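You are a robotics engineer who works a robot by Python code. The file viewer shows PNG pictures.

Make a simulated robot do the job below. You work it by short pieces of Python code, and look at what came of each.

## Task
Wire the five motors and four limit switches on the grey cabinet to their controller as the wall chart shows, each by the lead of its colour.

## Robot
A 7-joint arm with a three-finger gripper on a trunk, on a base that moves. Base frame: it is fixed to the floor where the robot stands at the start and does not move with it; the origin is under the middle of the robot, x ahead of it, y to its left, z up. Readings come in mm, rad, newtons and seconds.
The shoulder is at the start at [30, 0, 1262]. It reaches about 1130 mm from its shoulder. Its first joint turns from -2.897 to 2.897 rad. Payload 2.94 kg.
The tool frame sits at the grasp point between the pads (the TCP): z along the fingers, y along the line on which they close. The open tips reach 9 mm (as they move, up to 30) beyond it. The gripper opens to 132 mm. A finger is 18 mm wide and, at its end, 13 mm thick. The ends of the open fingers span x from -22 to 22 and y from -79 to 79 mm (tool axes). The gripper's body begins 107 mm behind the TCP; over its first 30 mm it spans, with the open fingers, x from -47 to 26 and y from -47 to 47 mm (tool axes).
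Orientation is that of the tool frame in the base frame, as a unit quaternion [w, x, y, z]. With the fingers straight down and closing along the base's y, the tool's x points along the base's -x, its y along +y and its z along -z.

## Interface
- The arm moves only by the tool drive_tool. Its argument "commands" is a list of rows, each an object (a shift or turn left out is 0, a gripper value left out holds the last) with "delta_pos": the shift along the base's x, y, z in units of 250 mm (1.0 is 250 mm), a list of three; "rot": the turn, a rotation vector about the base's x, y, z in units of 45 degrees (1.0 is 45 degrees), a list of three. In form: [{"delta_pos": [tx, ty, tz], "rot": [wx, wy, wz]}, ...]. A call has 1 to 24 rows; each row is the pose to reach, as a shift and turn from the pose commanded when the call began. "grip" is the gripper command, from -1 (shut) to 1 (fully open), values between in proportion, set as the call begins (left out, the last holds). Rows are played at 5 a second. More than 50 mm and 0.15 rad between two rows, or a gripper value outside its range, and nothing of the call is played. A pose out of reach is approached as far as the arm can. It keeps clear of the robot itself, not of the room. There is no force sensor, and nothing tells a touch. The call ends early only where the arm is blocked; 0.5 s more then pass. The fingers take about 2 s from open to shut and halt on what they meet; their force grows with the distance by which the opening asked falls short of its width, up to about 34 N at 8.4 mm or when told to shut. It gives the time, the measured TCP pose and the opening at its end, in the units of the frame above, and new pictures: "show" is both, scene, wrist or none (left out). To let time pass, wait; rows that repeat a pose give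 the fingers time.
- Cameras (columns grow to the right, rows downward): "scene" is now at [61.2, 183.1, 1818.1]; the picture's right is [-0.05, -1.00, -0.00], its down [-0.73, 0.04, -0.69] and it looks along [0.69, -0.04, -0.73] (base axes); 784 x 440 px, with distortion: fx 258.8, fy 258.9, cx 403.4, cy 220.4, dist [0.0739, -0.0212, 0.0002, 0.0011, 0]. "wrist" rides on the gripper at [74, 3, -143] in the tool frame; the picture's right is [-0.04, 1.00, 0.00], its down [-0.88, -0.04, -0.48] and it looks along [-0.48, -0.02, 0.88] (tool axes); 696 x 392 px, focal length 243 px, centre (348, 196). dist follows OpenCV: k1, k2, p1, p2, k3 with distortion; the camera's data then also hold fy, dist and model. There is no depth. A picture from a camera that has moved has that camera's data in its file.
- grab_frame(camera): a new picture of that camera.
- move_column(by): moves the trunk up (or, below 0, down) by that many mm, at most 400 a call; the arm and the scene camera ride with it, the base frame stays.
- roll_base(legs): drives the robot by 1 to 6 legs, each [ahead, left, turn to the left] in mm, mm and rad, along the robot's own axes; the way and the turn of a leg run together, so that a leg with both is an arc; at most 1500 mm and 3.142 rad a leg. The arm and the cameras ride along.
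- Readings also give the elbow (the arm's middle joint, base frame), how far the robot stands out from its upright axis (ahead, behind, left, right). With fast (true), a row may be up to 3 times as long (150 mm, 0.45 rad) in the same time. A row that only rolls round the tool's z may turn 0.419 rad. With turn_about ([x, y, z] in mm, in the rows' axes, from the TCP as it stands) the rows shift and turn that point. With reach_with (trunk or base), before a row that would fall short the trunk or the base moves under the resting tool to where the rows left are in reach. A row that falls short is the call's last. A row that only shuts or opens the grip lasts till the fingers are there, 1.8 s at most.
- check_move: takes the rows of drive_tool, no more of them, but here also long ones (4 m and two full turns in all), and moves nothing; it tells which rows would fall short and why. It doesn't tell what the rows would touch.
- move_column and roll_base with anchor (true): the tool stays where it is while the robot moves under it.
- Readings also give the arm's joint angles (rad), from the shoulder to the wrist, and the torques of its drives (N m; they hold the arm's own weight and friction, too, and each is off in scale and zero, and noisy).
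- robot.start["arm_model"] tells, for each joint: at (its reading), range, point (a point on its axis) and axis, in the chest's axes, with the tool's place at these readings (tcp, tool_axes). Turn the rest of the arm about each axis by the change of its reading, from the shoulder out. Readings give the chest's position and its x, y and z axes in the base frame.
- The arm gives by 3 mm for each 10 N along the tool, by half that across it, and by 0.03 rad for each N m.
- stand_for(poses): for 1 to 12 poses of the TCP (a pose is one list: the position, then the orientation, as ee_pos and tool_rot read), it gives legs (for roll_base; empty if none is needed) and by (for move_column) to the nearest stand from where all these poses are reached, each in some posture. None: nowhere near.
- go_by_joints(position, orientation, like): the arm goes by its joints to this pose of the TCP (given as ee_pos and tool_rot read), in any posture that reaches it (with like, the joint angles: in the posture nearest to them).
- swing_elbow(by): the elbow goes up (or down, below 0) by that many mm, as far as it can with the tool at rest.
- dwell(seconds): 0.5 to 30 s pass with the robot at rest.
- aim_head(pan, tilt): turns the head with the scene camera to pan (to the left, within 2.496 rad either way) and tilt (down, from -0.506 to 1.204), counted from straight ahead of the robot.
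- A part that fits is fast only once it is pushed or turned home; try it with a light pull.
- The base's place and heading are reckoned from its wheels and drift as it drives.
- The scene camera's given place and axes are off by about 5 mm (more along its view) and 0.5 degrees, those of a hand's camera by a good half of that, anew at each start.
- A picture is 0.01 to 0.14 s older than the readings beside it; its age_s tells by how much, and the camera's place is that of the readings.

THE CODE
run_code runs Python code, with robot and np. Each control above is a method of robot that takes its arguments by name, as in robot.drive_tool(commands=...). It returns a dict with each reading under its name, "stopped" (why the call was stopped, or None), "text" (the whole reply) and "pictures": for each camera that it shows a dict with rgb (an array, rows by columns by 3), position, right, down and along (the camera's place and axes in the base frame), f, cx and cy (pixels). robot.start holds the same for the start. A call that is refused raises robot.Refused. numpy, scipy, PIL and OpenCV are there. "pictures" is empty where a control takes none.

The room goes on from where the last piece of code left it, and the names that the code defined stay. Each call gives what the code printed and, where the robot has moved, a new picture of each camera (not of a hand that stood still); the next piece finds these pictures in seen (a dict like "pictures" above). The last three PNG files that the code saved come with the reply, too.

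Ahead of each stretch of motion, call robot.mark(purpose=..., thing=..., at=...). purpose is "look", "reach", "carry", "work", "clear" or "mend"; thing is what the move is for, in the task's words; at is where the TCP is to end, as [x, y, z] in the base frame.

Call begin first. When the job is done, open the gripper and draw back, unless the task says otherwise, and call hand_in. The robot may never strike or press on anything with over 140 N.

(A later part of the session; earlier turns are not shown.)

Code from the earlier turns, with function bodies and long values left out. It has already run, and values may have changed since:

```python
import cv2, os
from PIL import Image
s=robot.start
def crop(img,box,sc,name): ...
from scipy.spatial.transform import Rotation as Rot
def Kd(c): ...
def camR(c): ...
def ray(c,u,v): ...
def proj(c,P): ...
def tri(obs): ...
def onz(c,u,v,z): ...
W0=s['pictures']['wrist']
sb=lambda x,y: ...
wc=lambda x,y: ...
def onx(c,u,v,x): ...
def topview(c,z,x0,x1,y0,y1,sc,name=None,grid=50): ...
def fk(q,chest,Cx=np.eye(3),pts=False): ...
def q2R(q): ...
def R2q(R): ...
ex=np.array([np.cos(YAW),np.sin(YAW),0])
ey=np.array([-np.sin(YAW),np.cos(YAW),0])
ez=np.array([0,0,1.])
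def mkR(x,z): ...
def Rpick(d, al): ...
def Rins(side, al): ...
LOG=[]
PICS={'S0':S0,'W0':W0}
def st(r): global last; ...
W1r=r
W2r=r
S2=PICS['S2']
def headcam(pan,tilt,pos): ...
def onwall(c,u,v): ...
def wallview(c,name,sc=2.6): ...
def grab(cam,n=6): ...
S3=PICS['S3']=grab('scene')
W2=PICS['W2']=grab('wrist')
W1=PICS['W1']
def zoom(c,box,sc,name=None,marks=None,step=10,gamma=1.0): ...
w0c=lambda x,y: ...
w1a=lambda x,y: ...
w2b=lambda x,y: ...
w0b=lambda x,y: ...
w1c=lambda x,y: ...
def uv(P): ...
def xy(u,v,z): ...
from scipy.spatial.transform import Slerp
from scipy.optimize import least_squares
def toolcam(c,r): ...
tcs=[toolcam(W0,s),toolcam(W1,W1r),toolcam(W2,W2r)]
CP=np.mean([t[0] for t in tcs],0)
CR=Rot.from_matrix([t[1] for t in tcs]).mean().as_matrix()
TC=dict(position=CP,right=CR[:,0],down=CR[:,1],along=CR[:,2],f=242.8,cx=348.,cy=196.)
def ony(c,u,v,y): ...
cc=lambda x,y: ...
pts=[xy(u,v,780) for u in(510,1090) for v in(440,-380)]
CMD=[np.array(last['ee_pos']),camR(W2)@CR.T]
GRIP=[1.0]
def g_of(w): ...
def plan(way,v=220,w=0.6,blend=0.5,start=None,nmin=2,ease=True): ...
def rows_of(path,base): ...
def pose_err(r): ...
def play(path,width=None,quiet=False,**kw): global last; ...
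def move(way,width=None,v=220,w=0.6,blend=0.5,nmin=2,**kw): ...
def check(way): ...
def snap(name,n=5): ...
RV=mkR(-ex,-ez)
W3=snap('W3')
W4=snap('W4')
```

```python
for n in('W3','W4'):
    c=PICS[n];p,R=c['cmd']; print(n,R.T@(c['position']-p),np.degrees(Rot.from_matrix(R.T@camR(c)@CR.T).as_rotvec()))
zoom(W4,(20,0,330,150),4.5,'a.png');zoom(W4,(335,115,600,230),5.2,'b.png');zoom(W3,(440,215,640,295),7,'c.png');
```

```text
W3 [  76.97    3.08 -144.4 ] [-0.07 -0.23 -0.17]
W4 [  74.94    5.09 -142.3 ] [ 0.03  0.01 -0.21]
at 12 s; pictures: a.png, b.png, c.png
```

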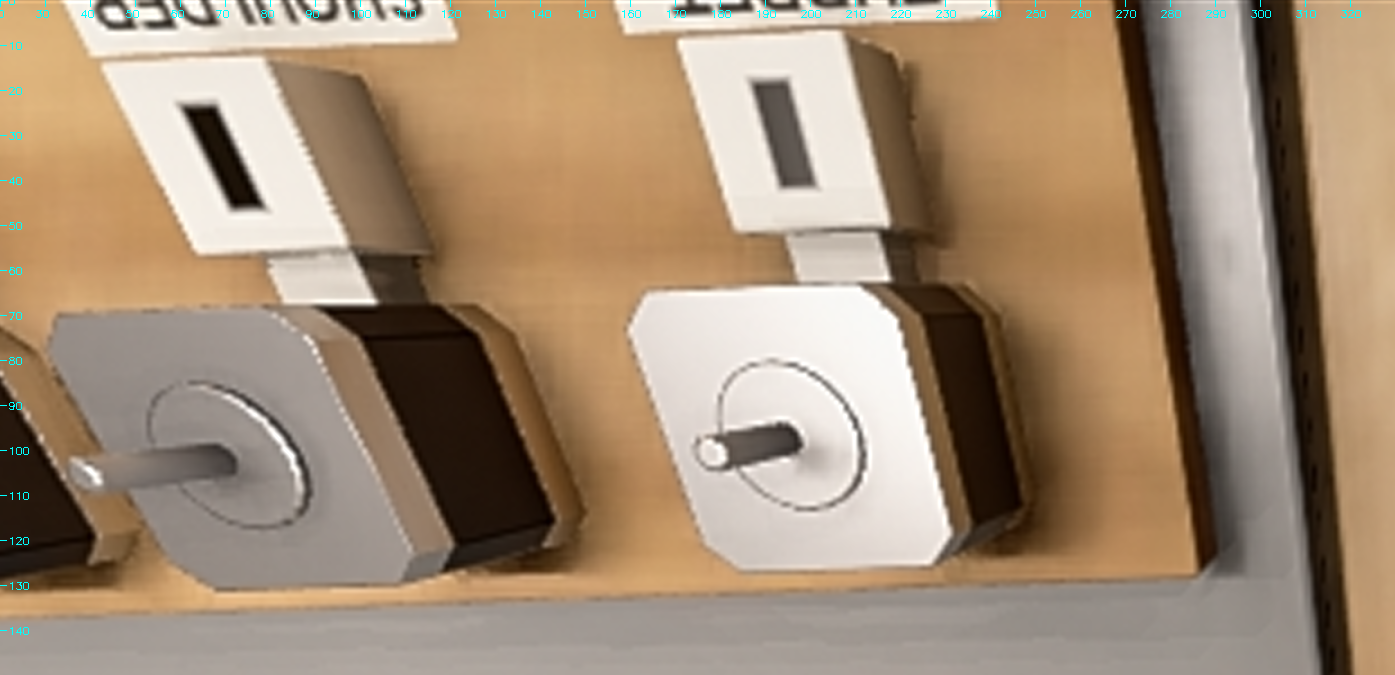

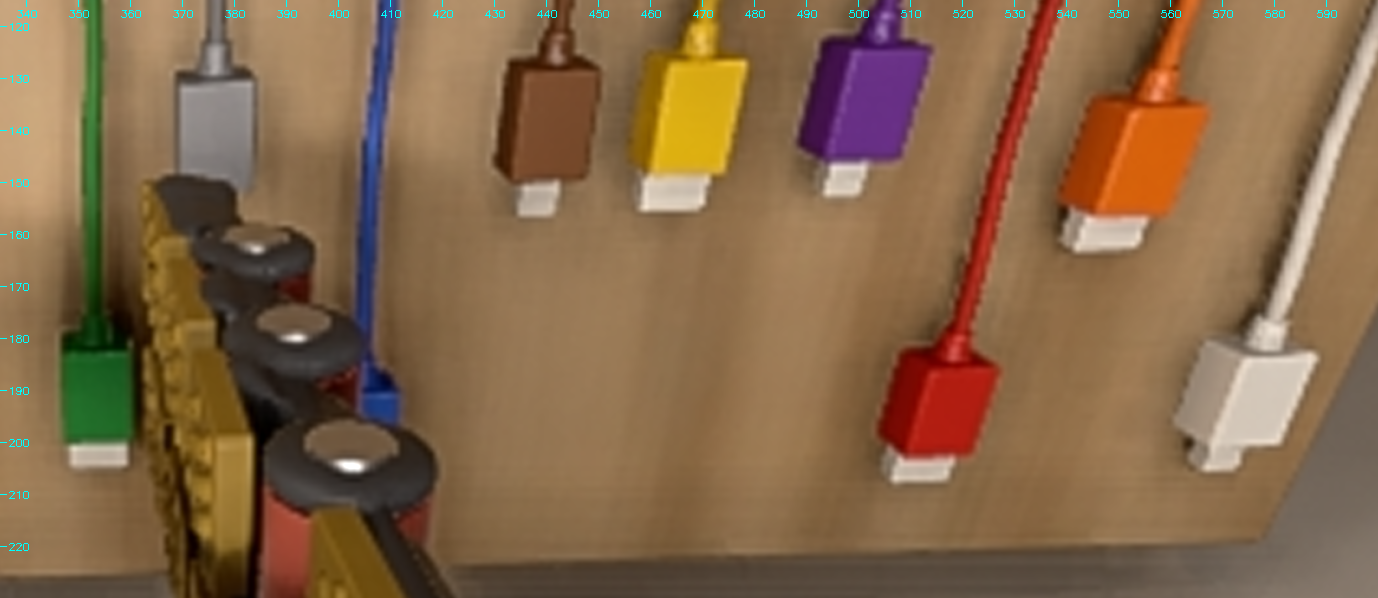

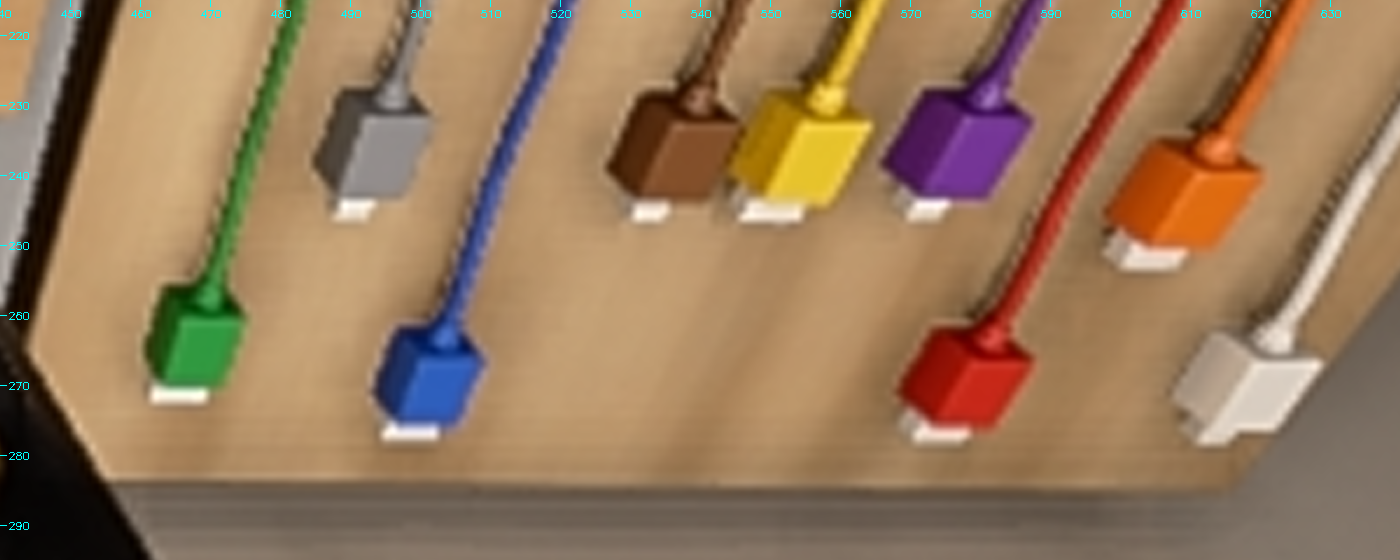

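```python
def lum(c): return c['rgb'].astype('f4').mean(2)
def centroid(c,u,v,rx,ry,dark=True):
    L=lum(c)
    for it in range(3):
        x0,x1,y0,y1=int(round(u-rx)),int(round(u+rx)),int(round(v-ry)),int(round(v+ry)); w=L[y0:y1+1,x0:x1+1]
        if not dark: w=-w
        hi=np.percentile(w,75); lo=w.min(); a=np.clip((hi-w)/(hi-lo)-0.2,0,0.6)
        n,lab=cv2.connectedComponents((a>0).astype('u1')); k=lab[int(round(v))-y0,int(round(u))-x0]
        if k: a=a*(lab==k)
        Y,X=np.mgrid[y0:y1+1,x0:x1+1]; u,v=(a*X).sum()/a.sum(),(a*Y).sum()/a.sum()
    return float(u),float(v)
OBS=[]
def add(view,name,u,v): OBS.append((view,name,u,v))
init={'W0':{'S4':w0c(264,442),'S3':w0c(530,455),'S2':w0c(792,467),'S1':w0c(1051,480),'M5':w0c(133,620),'M4':w0c(379,632),'M3':w0c(623,642),'M2':w0c(864,653)},
'W1':{'S4':w1a(307,618),'S3':w1a(627,635),'S2':w1a(942,653),'M5':w1a(156,874),'M4':w1a(449,890),'M3':w1a(737,904),'M2':w1a(1022,918)},
'W2':{'S4':w2b(211,670),'S3':w2b(572,689),'M5':w2b(52,927),'M4':w2b(372,942),'M3':w2b(686,958),'M2':(468,283)},
'W3':{'S4':(112,101),'S3':(204.5,103),'S2':(297,105),'S1':(388,106.5),'M5':(107,184),'M4':(186,185),'M3':(264.5,186),'M2':(342,187),'M1':(419,188.5)},
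'W4':{'M2':(69.5,35),'M1':(194,29.5)}}
for vw,d in init.items():
    for k,(u,v) in d.items():
        rx,ry={'W0':(3,3),'W1':(4,4),'W2':(4,6),'W3':(7,8),'W4':(12,15)}[vw]
        a=centroid(PICS[vw],u,v,rx,ry); add(vw,k,*a)
        if np.hypot(a[0]-u,a[1]-v)>.7: print(vw,k,u,v,a)
# white lines of the controller (line i: 0..17 from port E's right side)
LN={'W0':[(w0c(224,225),0),(w0c(314,231),1),(w0c(338,231),2),(w0c(428,236),3),(w0c(453,237),4)],
'W1':[(w1a(245,260),0),(w1a(359,270),1),(w1a(388,271),2),(w1a(502,279),3),(w1a(531,280),4),(w1a(644,288),5),(w1a(672,289),6),(w1a(784,297),7),(w1a(813,298),8),(w1a(923,306),9),(w1a(952,307),10),(w1a(1062,315),11),(w1a(1090,316),12),((470+230/5,685/5),17)],
'W2':[(w2b(126,295),0),(w2b(262,303),1),(w2b(299,304),2),(w2b(434,312),3),(w2b(470,315),4),(w2b(604,324),5),(w2b(639,326),6),(w2b(772,335),7),(w2b(807,336),8),((560+167/6,20+878/6),17)]}
def blob(c,u,v,thr=0.45,R=14):
    L=lum(c); x0,y0=max(int(u)-R,0),max(int(v)-R,0); w=L[y0:y0+2*R+1,x0:x0+2*R+1]; iu,iv=int(round(u))-x0,int(round(v))-y0
    hi=w[iv-1:iv+2,iu-1:iu+2].max(); lo=np.percentile(w,30); m=(w-lo)/(hi-lo)
    n,lab=cv2.connectedComponents((m>thr).astype('u1'),connectivity=4); sub=m[iv-1:iv+2,iu-1:iu+2]; j=np.unravel_index(sub.argmax(),sub.shape); k=lab[iv-1+j[0],iu-1+j[1]]
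    mk=cv2.dilate((lab==k).astype('u1'),np.array([[0,1,0],[1,1,1],[0,1,0]],'u1')); a=np.clip(m,0,1)*mk; Y,X=np.mgrid[0:w.shape[0],0:w.shape[1]]
    return x0+(a*X).sum()/a.sum(),y0+(a*Y).sum()/a.sum()
for vw,l in LN.items():
    for (u,v),i in l:
        a=blob(PICS[vw],u,v)
        if np.hypot(a[0]-u,a[1]-v)>.7: print(vw,i,u,v,a)
        else: add(vw,'L%d'%i,*a)
w4b=lambda x,y:(335+x/5.2,115+y/5.2); w3c=lambda x,y:(440+x/7,215+y/7); w4a=lambda x,y:(20+x/4.5,y/4.5)
for k,a,b in[('gtip',(99,466),(178,403)),('btip',(536,216),(649,221)),('ytip',(673,211),(775,221)),('ptip',(843,196),(925,220)),('rtip',(922,481),(941,442)),('otip',(1108,251),(1153,270)),('wtip',(1219,471),(1211,446)),
  ('o rl',(1209,104),(1264,172)),('r rl',(999,366),(1033,362)),('w rl',(1318,353),(1323,362)),('p rl',(932,46),(1032,121)),('y rl',(747,61),(873,123)),('table BL',(1263,538),(1229,489))]:
    add('W4',k,*w4b(*a)); add('W3',k,*w3c(*b))
add('W4','shaft2',*w4a(87,473)); add('W3','shaft2',341,237.5)
def cal(c,x):   # apply mount correction: rotation (camera axes, rad), shift (camera axes, mm), pixel centre
    R=camR(c); R2=R@Rot.from_rotvec(x[:3]).as_matrix(); d=dict(c); d.update(position=np.array(c['position'])+R@x[3:6],right=R2[:,0],down=R2[:,1],along=R2[:,2],cx=347.5,cy=195.5); return d
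def nudge(c,x):
    R2=Rot.from_rotvec(x[3:6]).as_matrix()@camR(c); d=dict(c); d.update(position=c['position']+x[:3],right=R2[:,0],down=R2[:,1],along=R2[:,2]); return d
def pj(c,P):
    Q=(np.asarray(P)-c['position'])@np.array([c['right'],c['down'],c['along']]).T; return Q[...,:2]/Q[...,2:]*c['f']+[c['cx'],c['cy']]
def BA(OBS,loose=('W0',),sp=0.6,sr=0.0015):
    views=sorted({o[0] for o in OBS}); names=sorted({o[1] for o in OBS}); names=[n for n in names if sum(o[1]==n for o in OBS)>1]; ob=[o for o in OBS if o[1] in names]
    P0=np.array([tri([(PICS[v],u,w) for v,n,u,w in ob if n==k])[0] for k in names]); ix={n:i for i,n in enumerate(names)}
    by={v:(np.array([ix[o[1]] for o in ob if o[0]==v]),np.array([o[2:] for o in ob if o[0]==v])) for v in views}
    def f(x):
        m=x[:6];V=x[6:6+6*len(views)].reshape(-1,6);P=x[6+6*len(views):].reshape(-1,3); r=[m[:3]/0.005,m[3:]/3]
        for v,d in zip(views,V):
            c=nudge(cal(PICS[v],m),d); r.append(((pj(c,P[by[v][0]])-by[v][1])/0.15).ravel())
            r.append(d/(np.array([5,5,1,.002,.002,.005]) if v in loose else np.array([sp]*3+[sr]*3)))
        for pre in('S','M','L'):
            g=[ix[n] for n in names if n[0]==pre and n[1:].isdigit()]; r.append((P[g,2]-P[g,2].mean())/0.1)
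        g=[ix[n] for n in names if n.endswith('tip')]; r.append((P[g,2]-P[g,2].mean())/0.5)
        g=[ix[n] for n in names if n.endswith(' rl')]; r.append((P[g,2]-P[g,2].mean())/0.5)
        return np.concatenate(r)
    sol=least_squares(f,np.r_[np.zeros(6+6*len(views)),P0.ravel()],loss='soft_l1',x_scale='jac'); x=sol.x
    sd=np.sqrt(np.diag(np.linalg.inv(sol.jac.T@sol.jac)))
    print('cost',sol.cost,len(sol.fun),'mount deg',np.degrees(x[:3]),'+-',np.degrees(sd[:3]),'mm',x[3:6],'+-',sd[3:6])
    for v,d in zip(views,x[6:6+6*len(views)].reshape(-1,6)): print(v,d[:3],np.degrees(d[3:]))
    return x[:6],dict(zip(names,x[6+6*len(views):].reshape(-1,3))),dict(zip(views,x[6:6+6*len(views)].reshape(-1,6)))
MC,PT,VD=BA(OBS)
for k,p in PT.items(): print(k,uv(p))
```

```text
W2 M2 468 283 (468.566208628318, 283.6798728553341)
W0 1 337.3333333333333 228.5 (np.float64(337.38035661990006), np.float64(227.78611635140868))
W2 0 294.8 148.6 (np.float64(294.8453474262994), np.float64(149.67318481727239))
W2 1 322.0 150.2 (np.float64(322.1829311854179), np.float64(151.39612273720974))
W2 2 329.4 150.4 (np.float64(329.2241043336358), np.float64(151.96063872192505))
W2 3 356.4 152.0 (np.float64(356.3563765880414), np.float64(153.46171342832525))
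W2 4 363.6 152.6 (np.float64(363.3944693163862), np.float64(154.03657016731987))
cost 46.992851924769454 222 mount deg [ 0.45  0.01 -0.02] +- [0.18 0.09 0.12] mm [-0.02  0.    0.05] +- [2.99 2.99 3.  ]
W0 [ 3.65  0.1  -0.12] [0.12 0.03 0.01]
W1 [-0.13  0.25  0.21] [0.04 0.04 0.01]
W2 [-0.12 -0.21 -0.31] [-0.07 -0.02  0.  ]
W3 [ 0.51 -0.06 -0.08] [-0.01 -0.    0.02]
W4 [-0.2   0.02  0.22] [-0.02 -0.01 -0.04]
L0 [ 655.72 -281.2   831.76]
L17 [656.77  18.24 831.75]
L2 [ 656.02 -247.19  831.74]
L3 [ 656.19 -220.18  831.74]
L4 [ 655.93 -213.16  831.75]
L5 [ 656.71 -186.11  831.75]
L6 [ 656.51 -179.09  831.75]
L7 [ 656.08 -152.05  831.75]
L8 [ 656.16 -145.02  831.75]
M1 [847.23  47.51 815.92]
M2 [846.74 -42.46 815.88]
M3 [ 846.39 -132.59  815.9 ]
M4 [ 846.09 -222.65  815.92]
M5 [ 845.37 -312.7   815.92]
S1 [757.41   3.03 816.07]
S2 [756.74 -87.13 816.07]
S3 [ 756.13 -177.19  816.08]
S4 [ 755.65 -267.29  816.08]
btip [959.49 244.61 783.94]
gtip [1013.53  156.83  783.59]
o rl [941.53 365.66 787.06]
otip [971.35 359.73 783.98]
p rl [928.84 311.06 787.07]
ptip [957.84 303.97 783.96]
r rl [994.88 343.14 787.12]
rtip [1023.93  337.5   784.  ]
shaft2 [888.44 -42.43 858.6 ]
table BL [1049.2   429.21  774.04]
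w rl [994.24 407.51 787.34]
wtip [1024.07  401.58  783.98]
y rl [930.12 278.04 787.07]
ytip [959.5  271.41 783.94]
at 12 s; pictures: none, as the robot has not moved
```

```python
from scipy.special import ndtr
YAW=np.radians(-6.27); ex=np.array([np.cos(YAW),np.sin(YAW),0]); ey=np.array([-np.sin(YAW),np.cos(YAW),0])
def boxfaces(lo,hi):
    V=np.array([[x,y,z] for x in(lo[0],hi[0]) for y in(lo[1],hi[1]) for z in(lo[2],hi[2])],float)
    return [(V[[0,1,3,2]],(-1,0,0)),(V[[4,5,7,6]],(1,0,0)),(V[[0,1,5,4]],(0,-1,0)),(V[[2,3,7,6]],(0,1,0)),(V[[0,2,6,4]],(0,0,-1)),(V[[1,3,7,5]],(0,0,1))]
def polycov(p,X,Y,sg):
    a=0.5*np.sum(p[:,0]*np.roll(p[:,1],-1)-p[:,1]*np.roll(p[:,0],-1)); sgn=np.sign(a); cs=[]
    for i in range(len(p)):
        e=p[(i+1)%len(p)]-p[i]; e=e/(np.hypot(*e)+1e-9); cs.append(ndtr(sgn*(e[0]*(Y-p[i,1])-e[1]*(X-p[i,0]))/sg))
    if len(p)==4: return np.clip(cs[0]+cs[2]-1,0,1)*np.clip(cs[1]+cs[3]-1,0,1)
    return np.prod(cs,0)
DIM=dict(L=22.,W=14.,H=12.,Lb=9.,Wm=12.,Ws=7.,Hb=5.,Lr=6.,Dr=5.5)
def plug_layers(c,p,R,D,kind,X,Y,sg=0.55):
    """plug frame: origin at the centre of the body's front face, x to the tip, y wide, z thick"""
    Wb=D['Wm'] if kind=='m' else D['Ws']; o=R.T@(c['position']-p)
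    parts=[boxfaces((0,-Wb/2,-D['Hb']/2),(D['Lb'],Wb/2,D['Hb']/2)),boxfaces((-D['L'],-D['W']/2,-D['H']/2),(0,D['W']/2,D['H']/2))]
    cov=[]
    for fs in parts: cov.append([polycov(pj(c,V@R.T+p),X,Y,sg) if np.dot(n,o-V[0])>0 else np.zeros_like(X) for V,n in fs])
    a=pj(c,np.array([[-D['L'],0,0],[-D['L']-D['Lr'],0,0],[-D['L']-14,0,0]])@R.T+p); sc=c['f']/((p-c['position'])@c['along'])
    def caps(a,b,r):
        e=b-a; t=np.clip(((X-a[0])*e[0]+(Y-a[1])*e[1])/(e@e+1e-9),0,1); return ndtr((r-np.hypot(X-a[0]-t*e[0],Y-a[1]-t*e[1]))/sg)
    rel=caps(a[0],a[2],4.2*sc)
    A=[np.clip(sum(k),0,1) for k in cov]
    if o[0]>0: cov[1]=[k*(1-A[0]) for k in cov[1]]
    else: cov[0]=[k*(1-A[1]) for k in cov[0]]
    if o[0]>-D['L']: rel=rel*(1-A[1])
    return cov[0]+cov[1],rel
def plug_pts(p,R,D=None,kind='m'):
    D=D or DIM; Wb=D['Wm'] if kind=='m' else D['Ws']
    return np.array([[x,y*D['W']/2,z*D['H']/2] for x in(-D['L'],0) for y in(-1,1) for z in(-1,1)]+[[x,y*Wb/2,z*D['Hb']/2] for x in(0,D['Lb']) for y in(-1,1) for z in(-1,1)])@R.T+p
class Patch:
    def __init__(s,c,p,R,kind,m=3.0,mask=None):
        s.c=c;s.kind=kind; q=pj(c,plug_pts(p,R,None,kind)); hull=cv2.convexHull(q.astype('f4'))
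        x0,y0=np.maximum(np.floor(q.min(0)-m-1),0).astype(int); x1,y1=np.minimum(np.ceil(q.max(0)+m+1),[695,391]).astype(int)
        Y,X=np.mgrid[y0:y1+1,x0:x1+1]; X=X.ravel();Y=Y.ravel()
        k=np.array([cv2.pointPolygonTest(hull,(float(x),float(y)),True)>-m for x,y in zip(X,Y)])
        if mask is not None: k&=~mask[Y,X]
        X,Y=X[k],Y[k]; _,rel=plug_layers(c,p,R,DIM,kind,X*1.,Y*1.); k=rel<0.3; X,Y=X[k],Y[k]
        s.I=c['rgb'][Y,X].astype(float); s.X=X*1.;s.Y=Y*1.; s.w=np.ones(len(X))
    def res(s,p,R,D=None,upd=False):
        cov,_=plug_layers(s.c,p,R,D or DIM,s.kind,s.X,s.Y); A=np.array(cov).T; bg=np.clip(1-A.sum(1),0,1)
        x=(s.X-s.X.mean())/10;y=(s.Y-s.Y.mean())/10; A=np.c_[A,bg,bg*x,bg*y,bg*x*x,bg*y*y,bg*x*y]; Aw=A*s.w[:,None]
        prior=np.zeros((A.shape[1],3)); prior[:6]=170; prior[6:12]=s.I[A[:,6:12].sum(1)>.5].mean(0) if (A[:,6:12].sum(1)>.5).any() else 100
        co=np.linalg.solve(Aw.T@Aw+0.02*np.eye(A.shape[1]),Aw.T@(s.I*s.w[:,None])+0.02*prior); r=A@co-s.I; s.fit=A@co
        if upd: s.w=1/np.sqrt(1+(np.linalg.norm(r,axis=1)/35)**2)
        return (r*s.w[:,None]).ravel()/10
def Rflat(az): return Rot.from_euler('z',az).as_matrix()
EDG=[(0,1),(0,2),(1,3),(2,3),(4,5),(4,6),(5,7),(6,7),(0,4),(1,5),(2,6),(3,7)]
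def overlay(c,poses,box=None,sc=10,name=None,extra=None,gamma=1.0,pad=14):
    qs=[pj(c,plug_pts(p,R,None,k)) for p,R,k in poses]
    if box is None: a=np.vstack(qs); box=(*(a.min(0)-pad),*(a.max(0)+pad))
    box=[int(b) for b in box]; raw=zoom(c,box,sc,gamma=gamma); im=raw.copy()
    for q in qs:
        q=((q-box[:2])*sc*16).round().astype(int)
        for o in(0,8):
            for i,j in EDG: cv2.line(im,tuple(map(int,q[o+i])),tuple(map(int,q[o+j])),(255,0,255),1,cv2.LINE_AA,4)
    for P in extra or []:
        q=((pj(c,P)-box[:2])*sc*16).round().astype('i4'); cv2.polylines(im,[q],True,(0,255,255),1,cv2.LINE_AA,4)
    out=np.hstack([raw,im])
    if name: Image.fromarray(out).save(name)
    return out
def stack(ims,name,horiz=False):
    if horiz: h=max(i.shape[0] for i in ims); out=np.hstack([np.pad(i,((0,h-i.shape[0]),(0,0),(0,0))) for i in ims])
    else: w=max(i.shape[1] for i in ims); out=np.vstack([np.pad(i,((0,0),(0,w-i.shape[1]),(0,0))) for i in ims])
    Image.fromarray(out).save(name)
C3=nudge(cal(W3,MC),VD['W3']);C4=nudge(cal(W4,MC),VD['W4'])
KIND=dict(red='m',orange='m',yellow='m',green='m',blue='m',white='s',grey='s',purple='s',brown='s')
nm=['red','orange','purple','white','green','brown']; x0=[]
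for n in nm: P=PT[{'brown':'b'}.get(n,n[0])+'tip']-9*ex; x0+= [P[0],P[1],YAW]
keys=['L','W','H','Lb','Wm','Ws','Hb']; x=np.r_[x0,781,[DIM[k] for k in keys]]
for it in range(3):
    DIM.update(zip(keys,x[-7:])); pose=lambda x,i:(np.array([x[3*i],x[3*i+1],x[-8]]),Rflat(x[3*i+2]))
    pa=[(i,Patch(c,*pose(x,i),KIND[n],m=2)) for i,n in enumerate(nm) for c in(C3,C4)]
    for i,q in pa: q.res(*pose(x,i),upd=it>0)
    f=lambda x:np.concatenate([q.res(*pose(x,i),dict(DIM,**dict(zip(keys,x[-7:])))) for i,q in pa])
    x=least_squares(f,x,diff_step=None,x_scale=np.r_[[1,1,.05]*6,[1]*8],max_nfev=15).x; print(x[-8:])
DIM.update(zip(keys,x[-7:]))
for i,n in enumerate(nm): print(n,uv(pose(x,i)[0]),np.degrees(x[3*i+2]-YAW))
ps=[(*pose(x,i),KIND[n]) for i,n in enumerate(nm)]
stack([overlay(C4,[ps[1]],sc=10,pad=8),overlay(C4,[ps[3]],sc=10,pad=8),overlay(C4,[ps[4]],sc=10,pad=8)],'a.png');stack([overlay(C3,[ps[1]],sc=10,pad=8),overlay(C3,[ps[2]],sc=10,pad=8)],'b.png')
```

```text
[781.04  21.31  14.68   9.98   8.06  12.75   7.48   3.93]
[780.95  21.34  14.68   9.94   8.    12.71   7.43   4.02]
[780.92  21.35  14.68   9.92   7.99  12.7    7.42   4.05]
red [1015.18  342.23  780.92] 1.2685124650861406
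orange [961.74 364.3  780.92] 0.4301404891867812
purple [948.87 308.72 780.92] -0.535158736037324
white [1014.57  407.23  780.92] 1.4527900189588836
green [1005.49  161.52  780.92] -0.02676152623449558
brown [950.8  249.43 780.92] 0.07909606862148535
at 12 s; pictures: a.png, b.png
```

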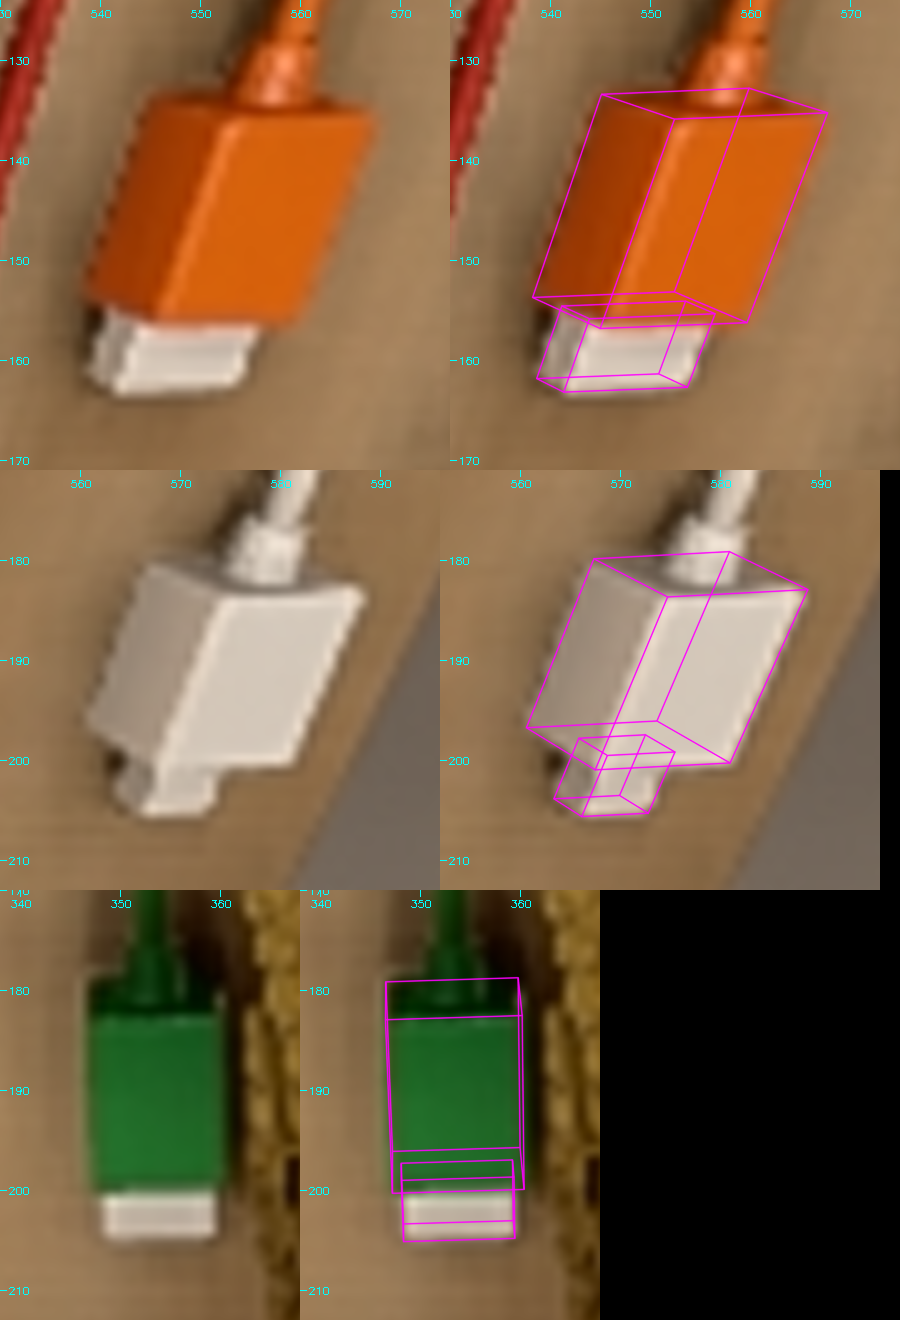

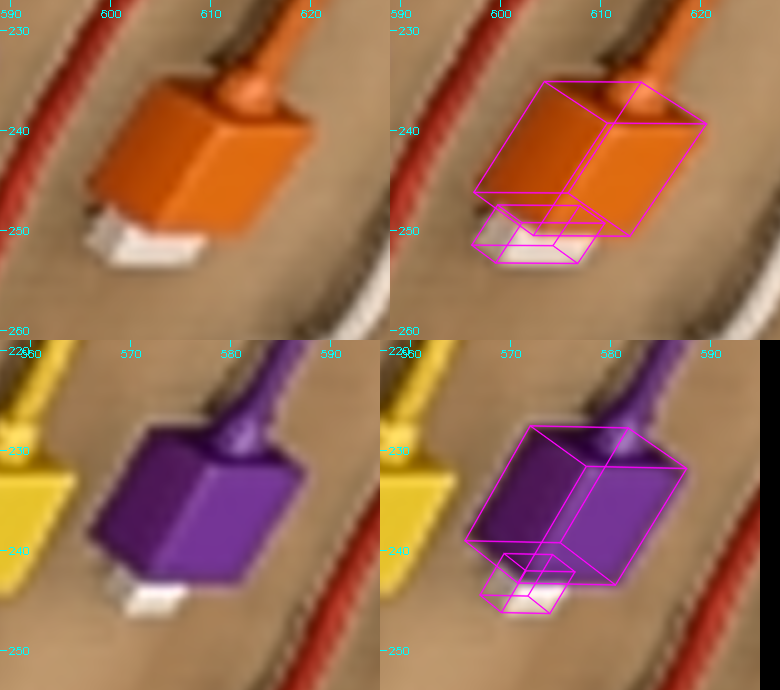

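```python
C2=nudge(cal(W2,MC),VD['W2']);C1=nudge(cal(W1,MC),VD['W1'])
print('slot',[uv(onz(C4,*w4a(*p),816)) for p in[(178,103),(215,104),(267,209),(230,210)]])
print('block',[uv(onz(C4,*w4a(*p),816)) for p in[(102,63),(265,58),(353,248),(195,254)]])
def vert(c,top,bot,ztop):
    P=onz(c,*top,ztop); o,r=ray(c,*bot); t=((P-o)[:2]@r[:2])/(r[:2]@r[:2]); return uv(P),(o+r*t)[2]
print('block side',vert(C4,w4a(353,248),w4a(434,256),816))
print('board BL',tri([(C4,*w4a(1198,576)),(C3,435.5,231.5)]))
for z in(796,):print('board',vert(C4,w4a(1198,576),w4a(1216,555),z),uv(onz(C4,*w4a(1116,0),z)),uv(onz(C3,495,0,z)),uv(onz(C2,560+592/6,20+545/6,z)),uv(onz(C2,220.5,80,z)))
print('motor',tri([(C4,*w4a(208,452)),(C3,342,226)]))
for z in(780,784,788): print('cab edge',z,uv(onz(C4,*w4a(1253,0),z)),uv(onz(C4,*w4a(1320,675),z)),uv(onz(C3,502.5,0,z)),uv(onz(C1,470+659/5,99/5,z)),uv(onz(C4,100,233,z)))
print('table edge',uv(onz(C4,*w4a(1295,0),776)),uv(onz(C4,*w4a(1350,675),776)),uv(onz(C3,511,0,776)),uv(onz(C1,470+690/5,100/5,776)))
print('chart low edge',[uv(onz(C4,u,v,z)) for u,v in[(60,343)] for z in(890,900,910)], uv(onwall(S3,722,386)))
zoom(W4,(255,140,430,280),8,'a.png',gamma=.55)
print(uv(tri([(C1,470+312/5,541/5),(C2,560+349/6,20+638/6)])[0]),uv(tri([(C1,470+229/5,754/5),(C2,560+148/6,20+992/6)])[0]))
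```

```text
slot [array([839.87, -41.21, 816.  ]), array([840.2 , -35.53, 816.  ]), array([854.16, -35.16, 816.  ]), array([854.09, -41.22, 816.  ])]
block [array([834.53, -49.88, 816.  ]), array([834.79, -24.55, 816.  ]), array([860. , -24.1, 816. ]), array([859.94, -50.48, 816.  ])]
block side (array([860. , -24.1, 816. ]), np.float64(800.5520097227873))
board BL (array([931.17,  -4.81, 787.94]), array([3.13, 3.13]))
board (array([921.8 , 100.99, 796.  ]), np.float64(776.8617837813267)) [828.33 101.83 796.  ] [668.37  96.75 796.  ] [602.24 102.01 796.  ] [ 602.44 -357.23  796.  ]
motor (array([ 877.26, -134.77,  839.99]), array([1.65, 1.65]))
cab edge 780 [825.96 121.87 780.  ] [948.39 121.33 780.  ] [665.1  111.52 780.  ] [502.79 113.64 780.  ] [1044.48 -152.33  780.  ]
cab edge 784 [826.75 122.49 784.  ] [947.16 121.96 784.  ] [665.89 109.5  784.  ] [503.57 110.24 784.  ] [1041.66 -147.19  784.  ]
cab edge 788 [827.54 123.11 788.  ] [945.93 122.58 788.  ] [666.68 107.48 788.  ] [504.35 106.84 788.  ] [1038.85 -142.05  788.  ]
table edge [825.44 128.77 776.  ] [949.86 127.67 776.  ] [664.17 121.68 776.  ] [501.66 125.76 776.  ]
chart low edge [array([1087.78, -111.33,  890.  ]), array([1071.62,  -90.9 ,  900.  ]), array([1055.45,  -70.48,  910.  ])] [1068.57 -232.87  917.39]
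[616.07  29.75 830.8 ] [677.84  30.3  830.89]
at 12 s; pictures: a.png
```

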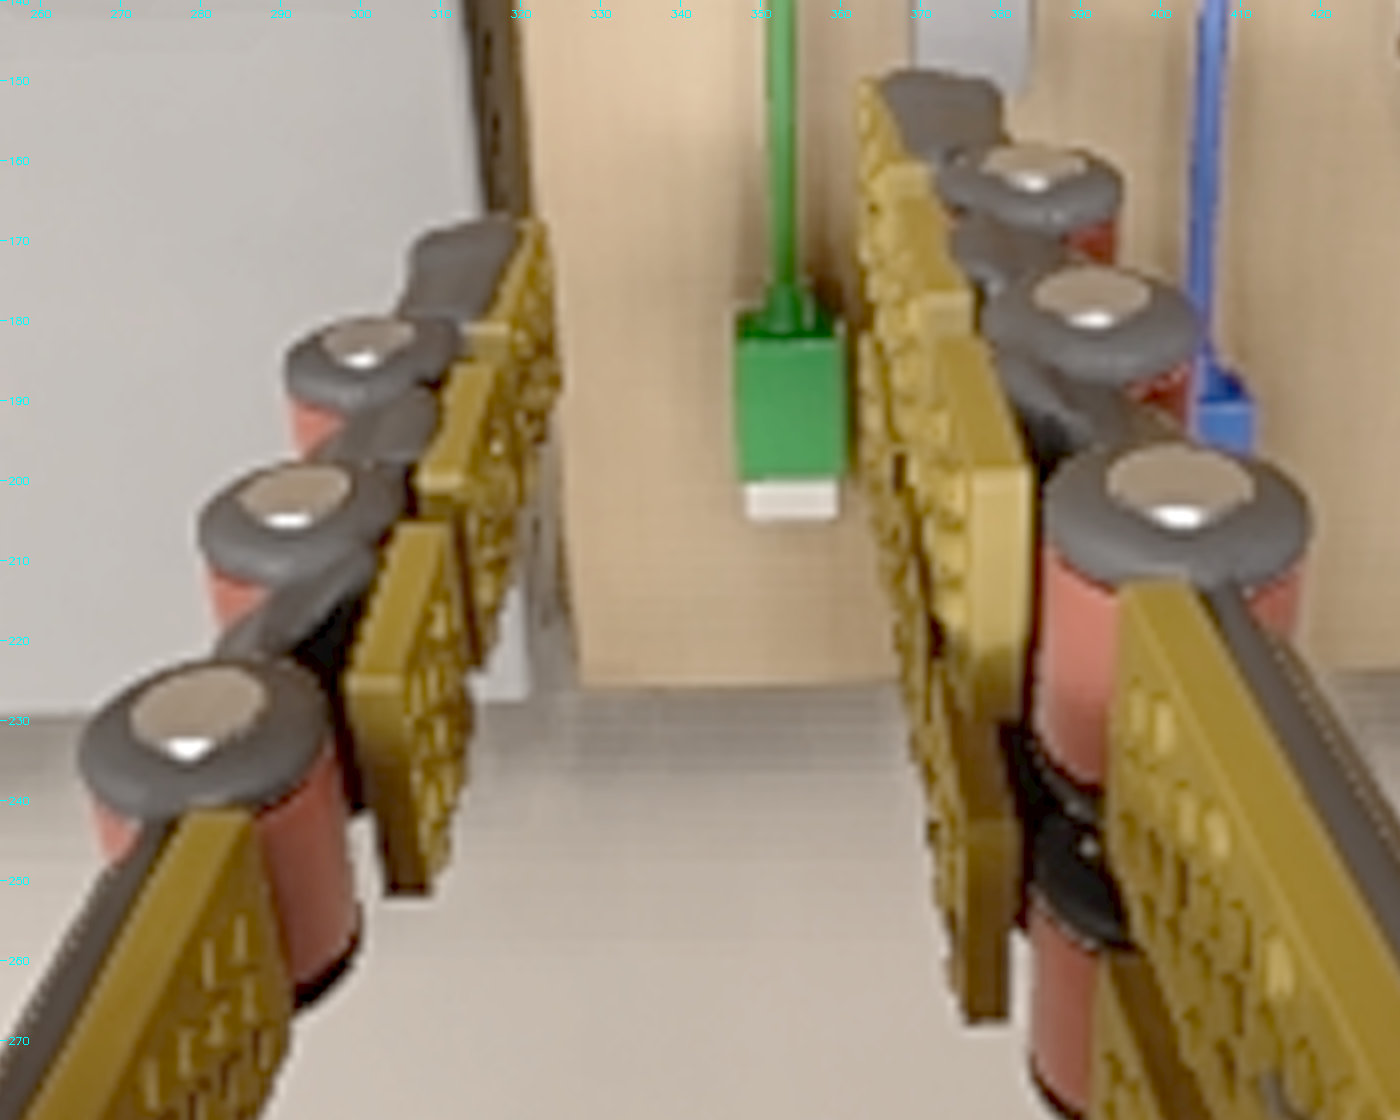

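```python
stack([zoom(W2,(220,175,265,230),14,gamma=.6,step=5),zoom(W2,(425,150,475,240),12,gamma=.6,step=5)],'a.png',True)
stack([zoom(W3,(300,160,335,215),16,gamma=.6,step=5),zoom(W3,(352,143,385,215),14,gamma=.6,step=5)],'b.png',True)
```

```text
at 12 s; pictures: a.png, b.png
```

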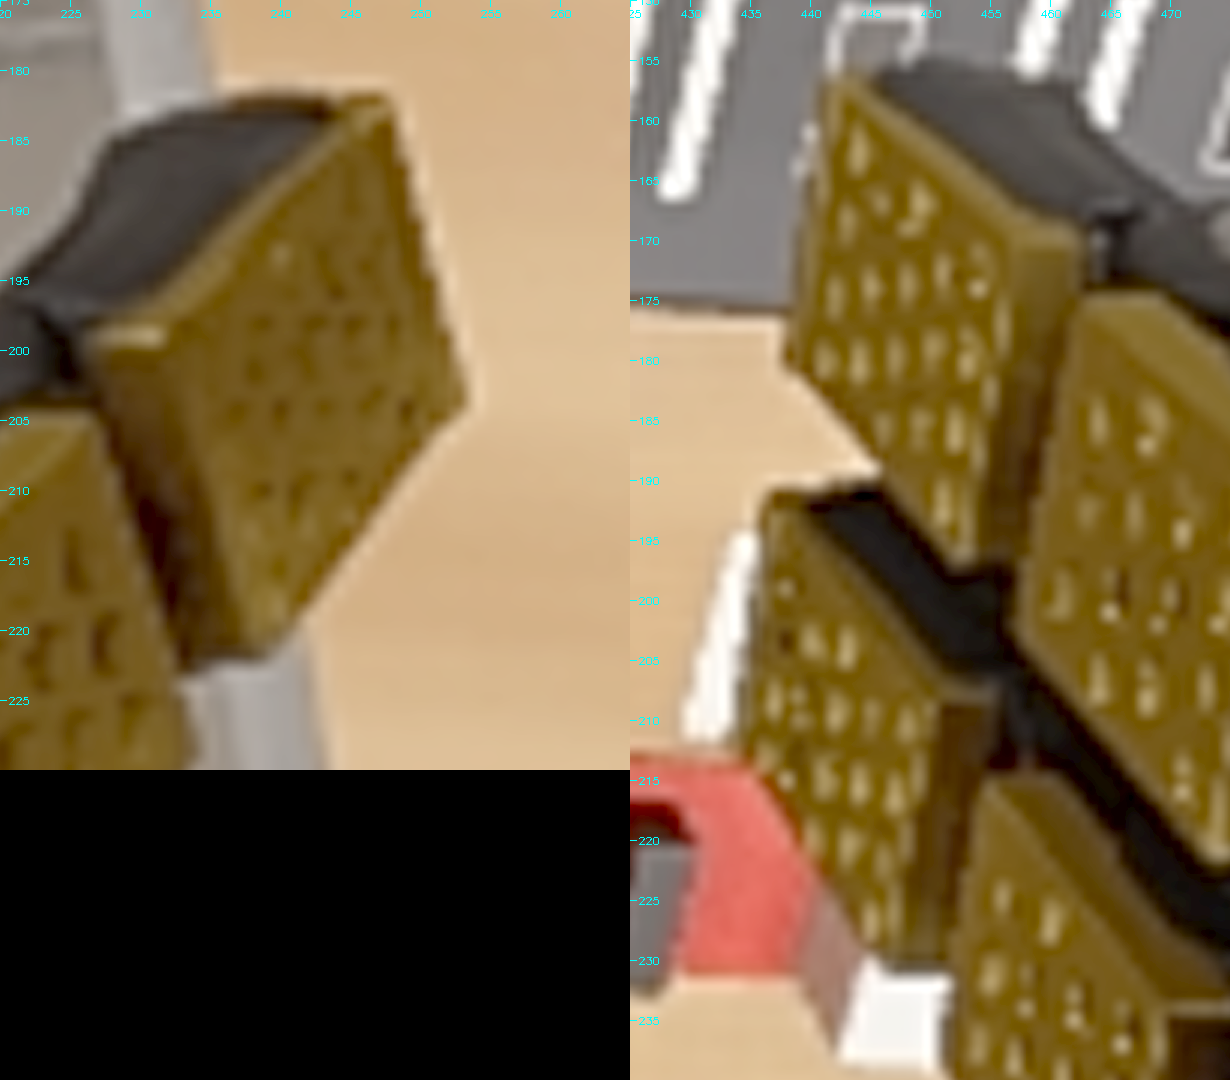

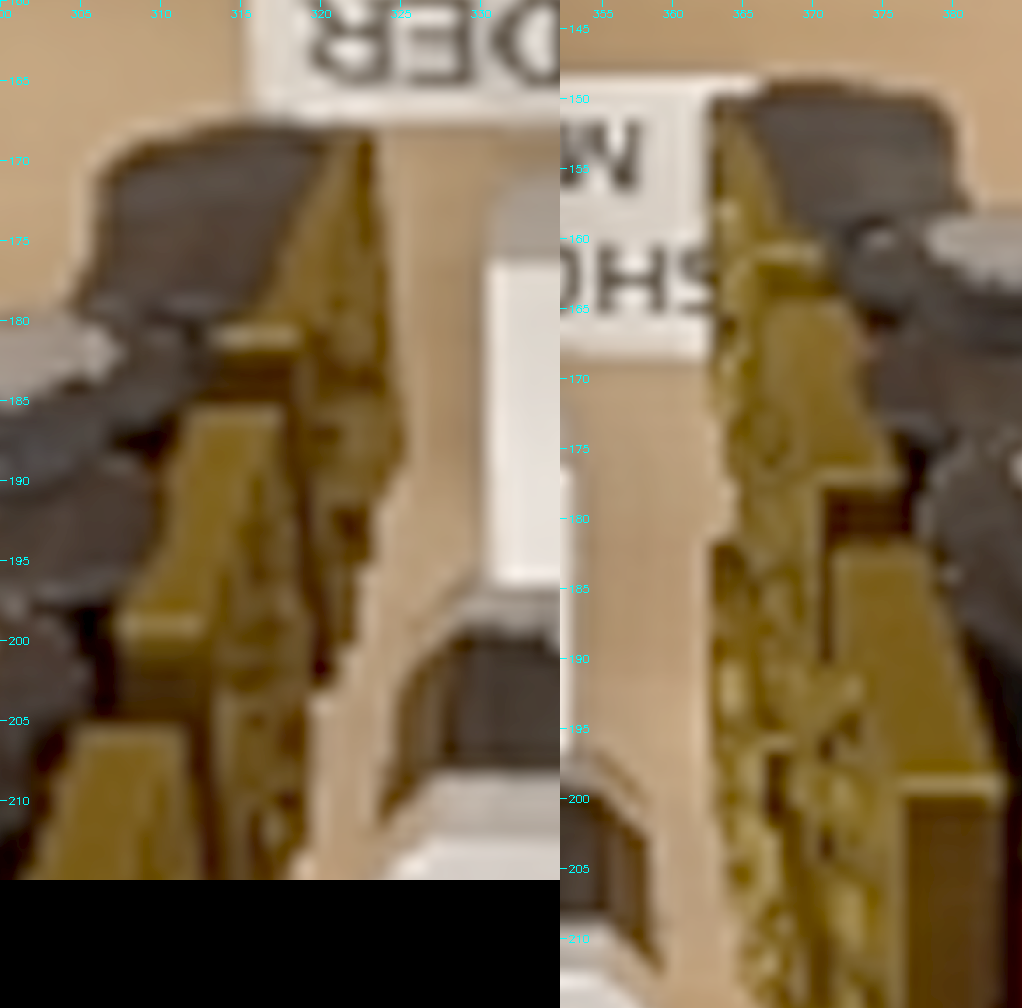

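```python
tcs=[toolcam(W0,s),toolcam(W1,W1r),toolcam(W2,W2r),toolcam(W3,W3['r']),toolcam(W4,W4['r'])]
CP=np.mean([t[0] for t in tcs],0); print(CP); TC=dict(position=CP,right=CR[:,0],down=CR[:,1],along=CR[:,2],f=242.8,cx=348.,cy=196.)
fo=np.array([(247.8,181.6),(253.6,203.9),(441.0,156.2),(437.4,180.5),(436.0,191.0),(433.8,212.5)]); fc=np.array([(323.2,168.0),(325.4,188.5),(362.7,149.8),(362.7,171.3),(362.7,181.7),(362.7,200.5)])
def tips(y,z,hw=9,xo=13): return np.array([(hw,-y,z),(-hw,-y,z),(xo+hw,y,z),(xo-hw,y,z),(-xo+hw,y,z),(-xo-hw,y,z)])
def ff(x):
    c=cal(TC,x[:6]); z0,z1,hw,xo,y0,y1=x[6:]
    return np.r_[(pj(c,tips(y0,z0,hw,xo))-fo).ravel()/.4,(pj(c,tips(y1,z1,hw,xo))-fc).ravel()/.4,(x[:3]-MC[:3])/np.radians([.18,.09,.12]),x[3:6]/2.5,(z0-9)/.7,(y0-65.9)/.7,(y1-14.8)/.5]
so=least_squares(ff,np.r_[MC,9,29,8.5,13,66,15],x_scale='jac'); x=so.x; sd=np.sqrt(np.diag(np.linalg.inv(so.jac.T@so.jac)))
print(so.cost,np.degrees(x[:3]),x[3:],sd[3:]); print(so.fun)
MC1=x[:6].copy(); print(cal(TC,MC1)['position'])
```

```text
[  73.86    4.05 -142.32]
6.431187432143097 [0.51 0.02 0.01] [ 2.14 -1.4  -2.01  9.09 30.12  8.71 12.86 65.42 14.95] [0.31 0.61 1.5  0.68 0.86 0.12 0.16 0.56 0.18]
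[ 0.03  0.68 -0.33 -0.42  0.45  0.04  0.73 -0.12  0.36  0.52 -1.7  -0.7   0.44 -0.68 -0.18 -0.76 -0.88 -0.19 -0.08  1.01  0.28 -0.42  0.98  0.94  0.33  0.04
  0.17  0.86 -0.56 -0.8   0.12 -0.68  0.3 ]
[  75.96    6.28 -143.42]
at 12 s; pictures: none, as the robot has not moved
```

```python
MC=MC1.copy(); TCC=cal(TC,MC); ZT=30.1
def cam(c): return cal(c,MC)
def fit_flat(cs,p,az,kind,z=None,m=2.0,masks=None,it=3):
    x=np.array([p[0],p[1],az,p[2]]); pose=lambda x:(np.array([x[0],x[1],x[3] if z is None else z]),Rflat(x[2]))
    for k in range(it):
        pa=[Patch(c,*pose(x),kind,m=m+(1.5 if k==0 else 0),mask=None if masks is None else masks[i]) for i,c in enumerate(cs)]
        for q in pa: q.res(*pose(x),upd=k>0)
        x=least_squares(lambda y:np.r_[np.concatenate([q.res(*pose(y)) for q in pa]),(y[3]-p[2])*.05],x,x_scale=[1,1,.05,1],max_nfev=20).x
    return pose(x)[0],x[2]
TAB=777.1
p,az=fit_flat([cam(W4)],xy(1004,163.5,782),YAW,'m',z=TAB+5); print(uv(p),np.degrees(az-YAW))
SP=-14.5
def grasp_pose(p,az,side,h):   # side +1: camera on the tip side; h: height of the finger ends above the plug's seat
    d=Rflat(az)[:,0]; return p+d*(SP-6.5)+ez*(-5+h+ZT), mkR(side*d,-ez)
g,Rg=grasp_pose(p,az,-1,22)
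robot.mark(purpose='reach',thing='far plug of the green lead',at=grasp_pose(p,az,-1,1)[0].tolist())
move([(g,Rg)],width=24,v=150)
W5=snap('W5'); print(toolcam(W5,last)[0])
p5,az5=fit_flat([cam(W5)],p,az,'m',z=TAB+5); print(uv(p5),np.degrees(az5-YAW))
overlay(cam(W5),[(p5,Rflat(az5),'m')],sc=7,pad=35,name='a.png',gamma=.7);
```

```text
[1002.98  164.02  782.1 ] -0.455487134244045
t 13.2 uvz [980.94 166.02 829.9 ] err [-1.04  1.84  0.7 ] [-0.46 -0.02 -0.04] grip 23.5 q [-0.07  0.96  0.28  0.92 -0.01  0.96  0.19]
[  72.61    2.83 -141.66]
[1004.55  163.1   782.1 ] 0.02647494195045276
at 13 s; pictures: scene, wrist, a.png
```

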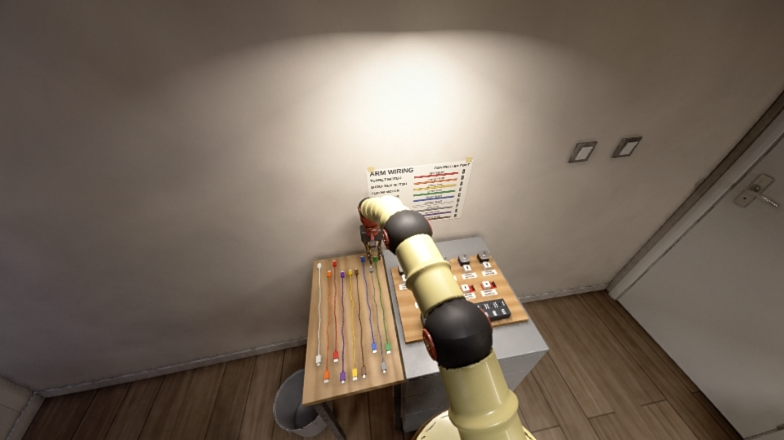

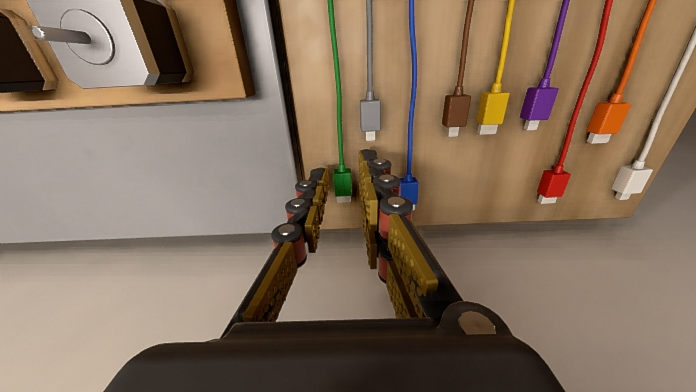

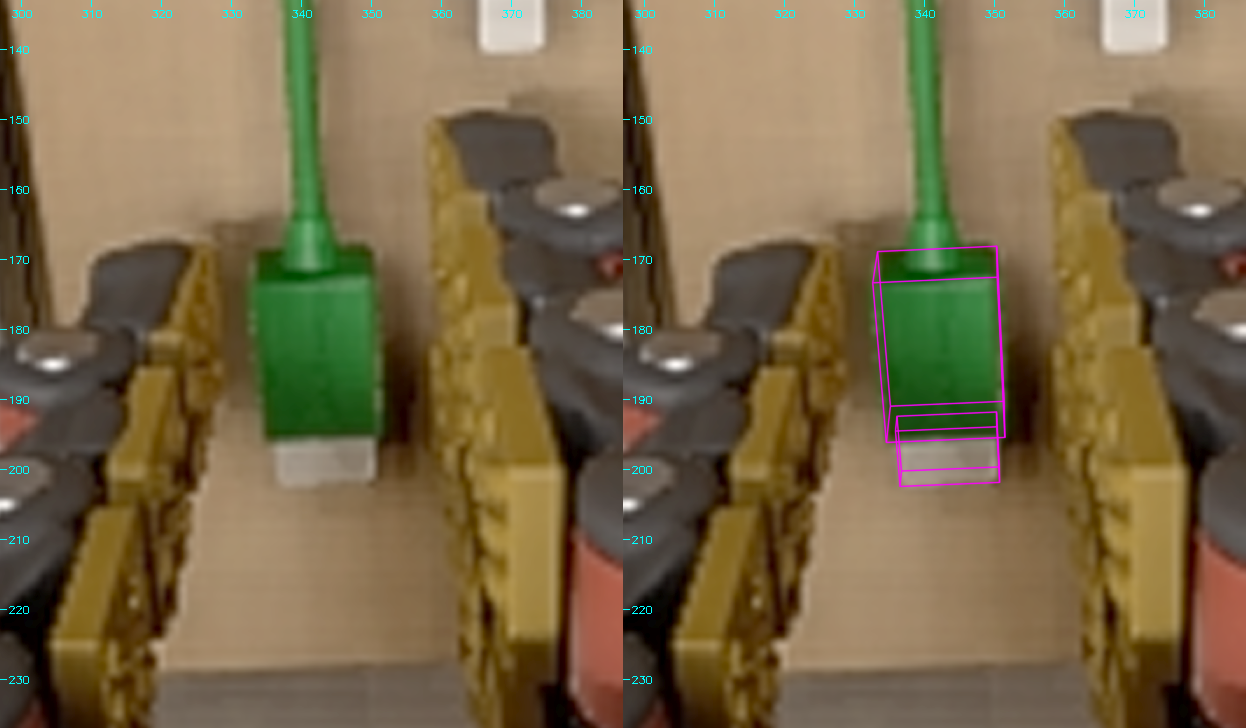

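```python
GM=np.zeros((392,696),'u1'); cv2.fillPoly(GM,[np.array([(296,160),(330,158),(345,143),(386,143),(402,172),(426,193),(467,294),(502,300),(522,340),(578,392),(96,392),(155,337),(215,332),(258,222),(278,192)])],1); GM=GM>0
def campose(R,t,c): d=dict(c); d.update(position=t,right=R[:,0],down=R[:,1],along=R[:,2]); return d
def cRm(c): return np.array([c['right'],c['down'],c['along']]).T
def bp(c,U,z):
    U=np.atleast_2d(U); d=np.c_[(U-[c['cx'],c['cy']])/c['f'],np.ones(len(U))]@cRm(c).T; return c['position']+d*((z-c['position'][2])/d[:,2])[:,None]
def track(ca,cb,z,region=None,verbose=True):
    """pose of camera cb, from points of plane z seen in ca"""
    ga=cv2.cvtColor(ca['rgb'],cv2.COLOR_RGB2GRAY);gb=cv2.cvtColor(cb['rgb'],cv2.COLOR_RGB2GRAY)
    U=cv2.goodFeaturesToTrack(ga,300,0.01,5,mask=(~GM).astype('u1'))[:,0]; P=bp(ca,U,z); Q=np.c_[P@ex,P@ey]
    k=region(Q) if region else (Q[:,0]>500)&(Q[:,0]<1052)&(Q[:,1]>120)&(Q[:,1]<435); U,P=U[k],P[k]
    V0=pj(cb,P).astype('f4'); V,ok,_=cv2.calcOpticalFlowPyrLK(ga,gb,U,V0.copy(),winSize=(11,11),maxLevel=1,flags=cv2.OPTFLOW_USE_INITIAL_FLOW); k=ok[:,0]>0; P,V=P[k],V[k]
    so=least_squares(lambda x:np.r_[(pj(nudge(cb,x),P)-V).ravel()/.15,x/np.array([2,2,2,.005,.005,.005])],np.zeros(6),loss='cauchy',x_scale=[1,1,1,.003,.003,.003])
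    if verbose: print('track n',len(P),'med',round(float(np.median(np.abs(so.fun))*.15),3),'corr',uv(so.x[:3]),np.degrees(so.x[3:]))
    return nudge(cb,so.x)
def tool_of(c):
    R=cRm(c)@cRm(TCC).T; return c['position']-R@TCC['position'],R
def intool(c,p,R):
    t,Rt=tool_of(c); return Rt.T@(p-t),Rt.T@R
c5=cam(W5); print('in tool',intool(c5,p5,Rflat(az5))[0],'tool',uv(tool_of(c5)[0]),'cmd',uv(CMD[0]))
g,Rg=grasp_pose(p5,az5,-1,3.5); d=g-tool_of(c5)[0]; print(uv(d))
move([(CMD[0]+d,None)],v=60)
W6=snap('W6'); c6=cam(W6); p6,az6=fit_flat([c6],p5,az5,'m',z=TAB+5); print(uv(p6),'in tool',intool(c6,p6,Rflat(az6))[0],'tool',uv(tool_of(c6)[0]),last['joint torques'])
move([(CMD[0]-2.5*ez,None)],v=20)
W7=snap('W7'); c7=track(c6,cam(W7),TAB+4); print('real move',uv(tool_of(c7)[0]-tool_of(c6)[0]),last['joint torques'])
p7,az7=fit_flat([c7],p5,az5,'m',z=TAB+5); print(uv(p7),'in tool',intool(c7,p7,Rflat(az7))[0])
overlay(c7,[(p7,Rflat(az7),'m')],sc=7,pad=35,name='a.png',gamma=.7);
```

```text
in tool [-22.51  -1.73  47.08] tool [982.07 165.25 829.18] cmd [981.98 164.19 829.2 ]
[  1.48  -2.16 -18.48]
t 14.3 uvz [983.12 162.64 812.1 ] err [-0.34  0.61  1.38] [-0.45 -0.14 -0.04] grip 23.5 q [-0.07  0.99  0.29  0.91 -0.01  0.95  0.19]
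[1004.58  164.97  782.1 ] in tool [-20.94   1.2   29.24] tool [983.59 164.06 811.31] [0.23, -36.53, -27.22, -13.25, 0.01, -0.17, -0.25]
t 14.9 uvz [983.43 162.58 809.6 ] err [-0.03  0.55  1.38] [-0.34 -0.02  0.07] grip 23.5 q [-0.07  0.99  0.29  0.91 -0.01  0.95  0.19]
track n 211 med 0.213 corr [ 0.88  1.38 -1.44] [ 0.02 -0.01  0.08]
real move [ 0.93 -0.19 -2.86] [-0.52, -35.03, -25.77, -12.02, 0.06, -0.11, -0.2]
[1004.59  164.91  782.1 ] in tool [-20.07   1.31  26.35]
at 15 s; pictures: scene, wrist, a.png
```

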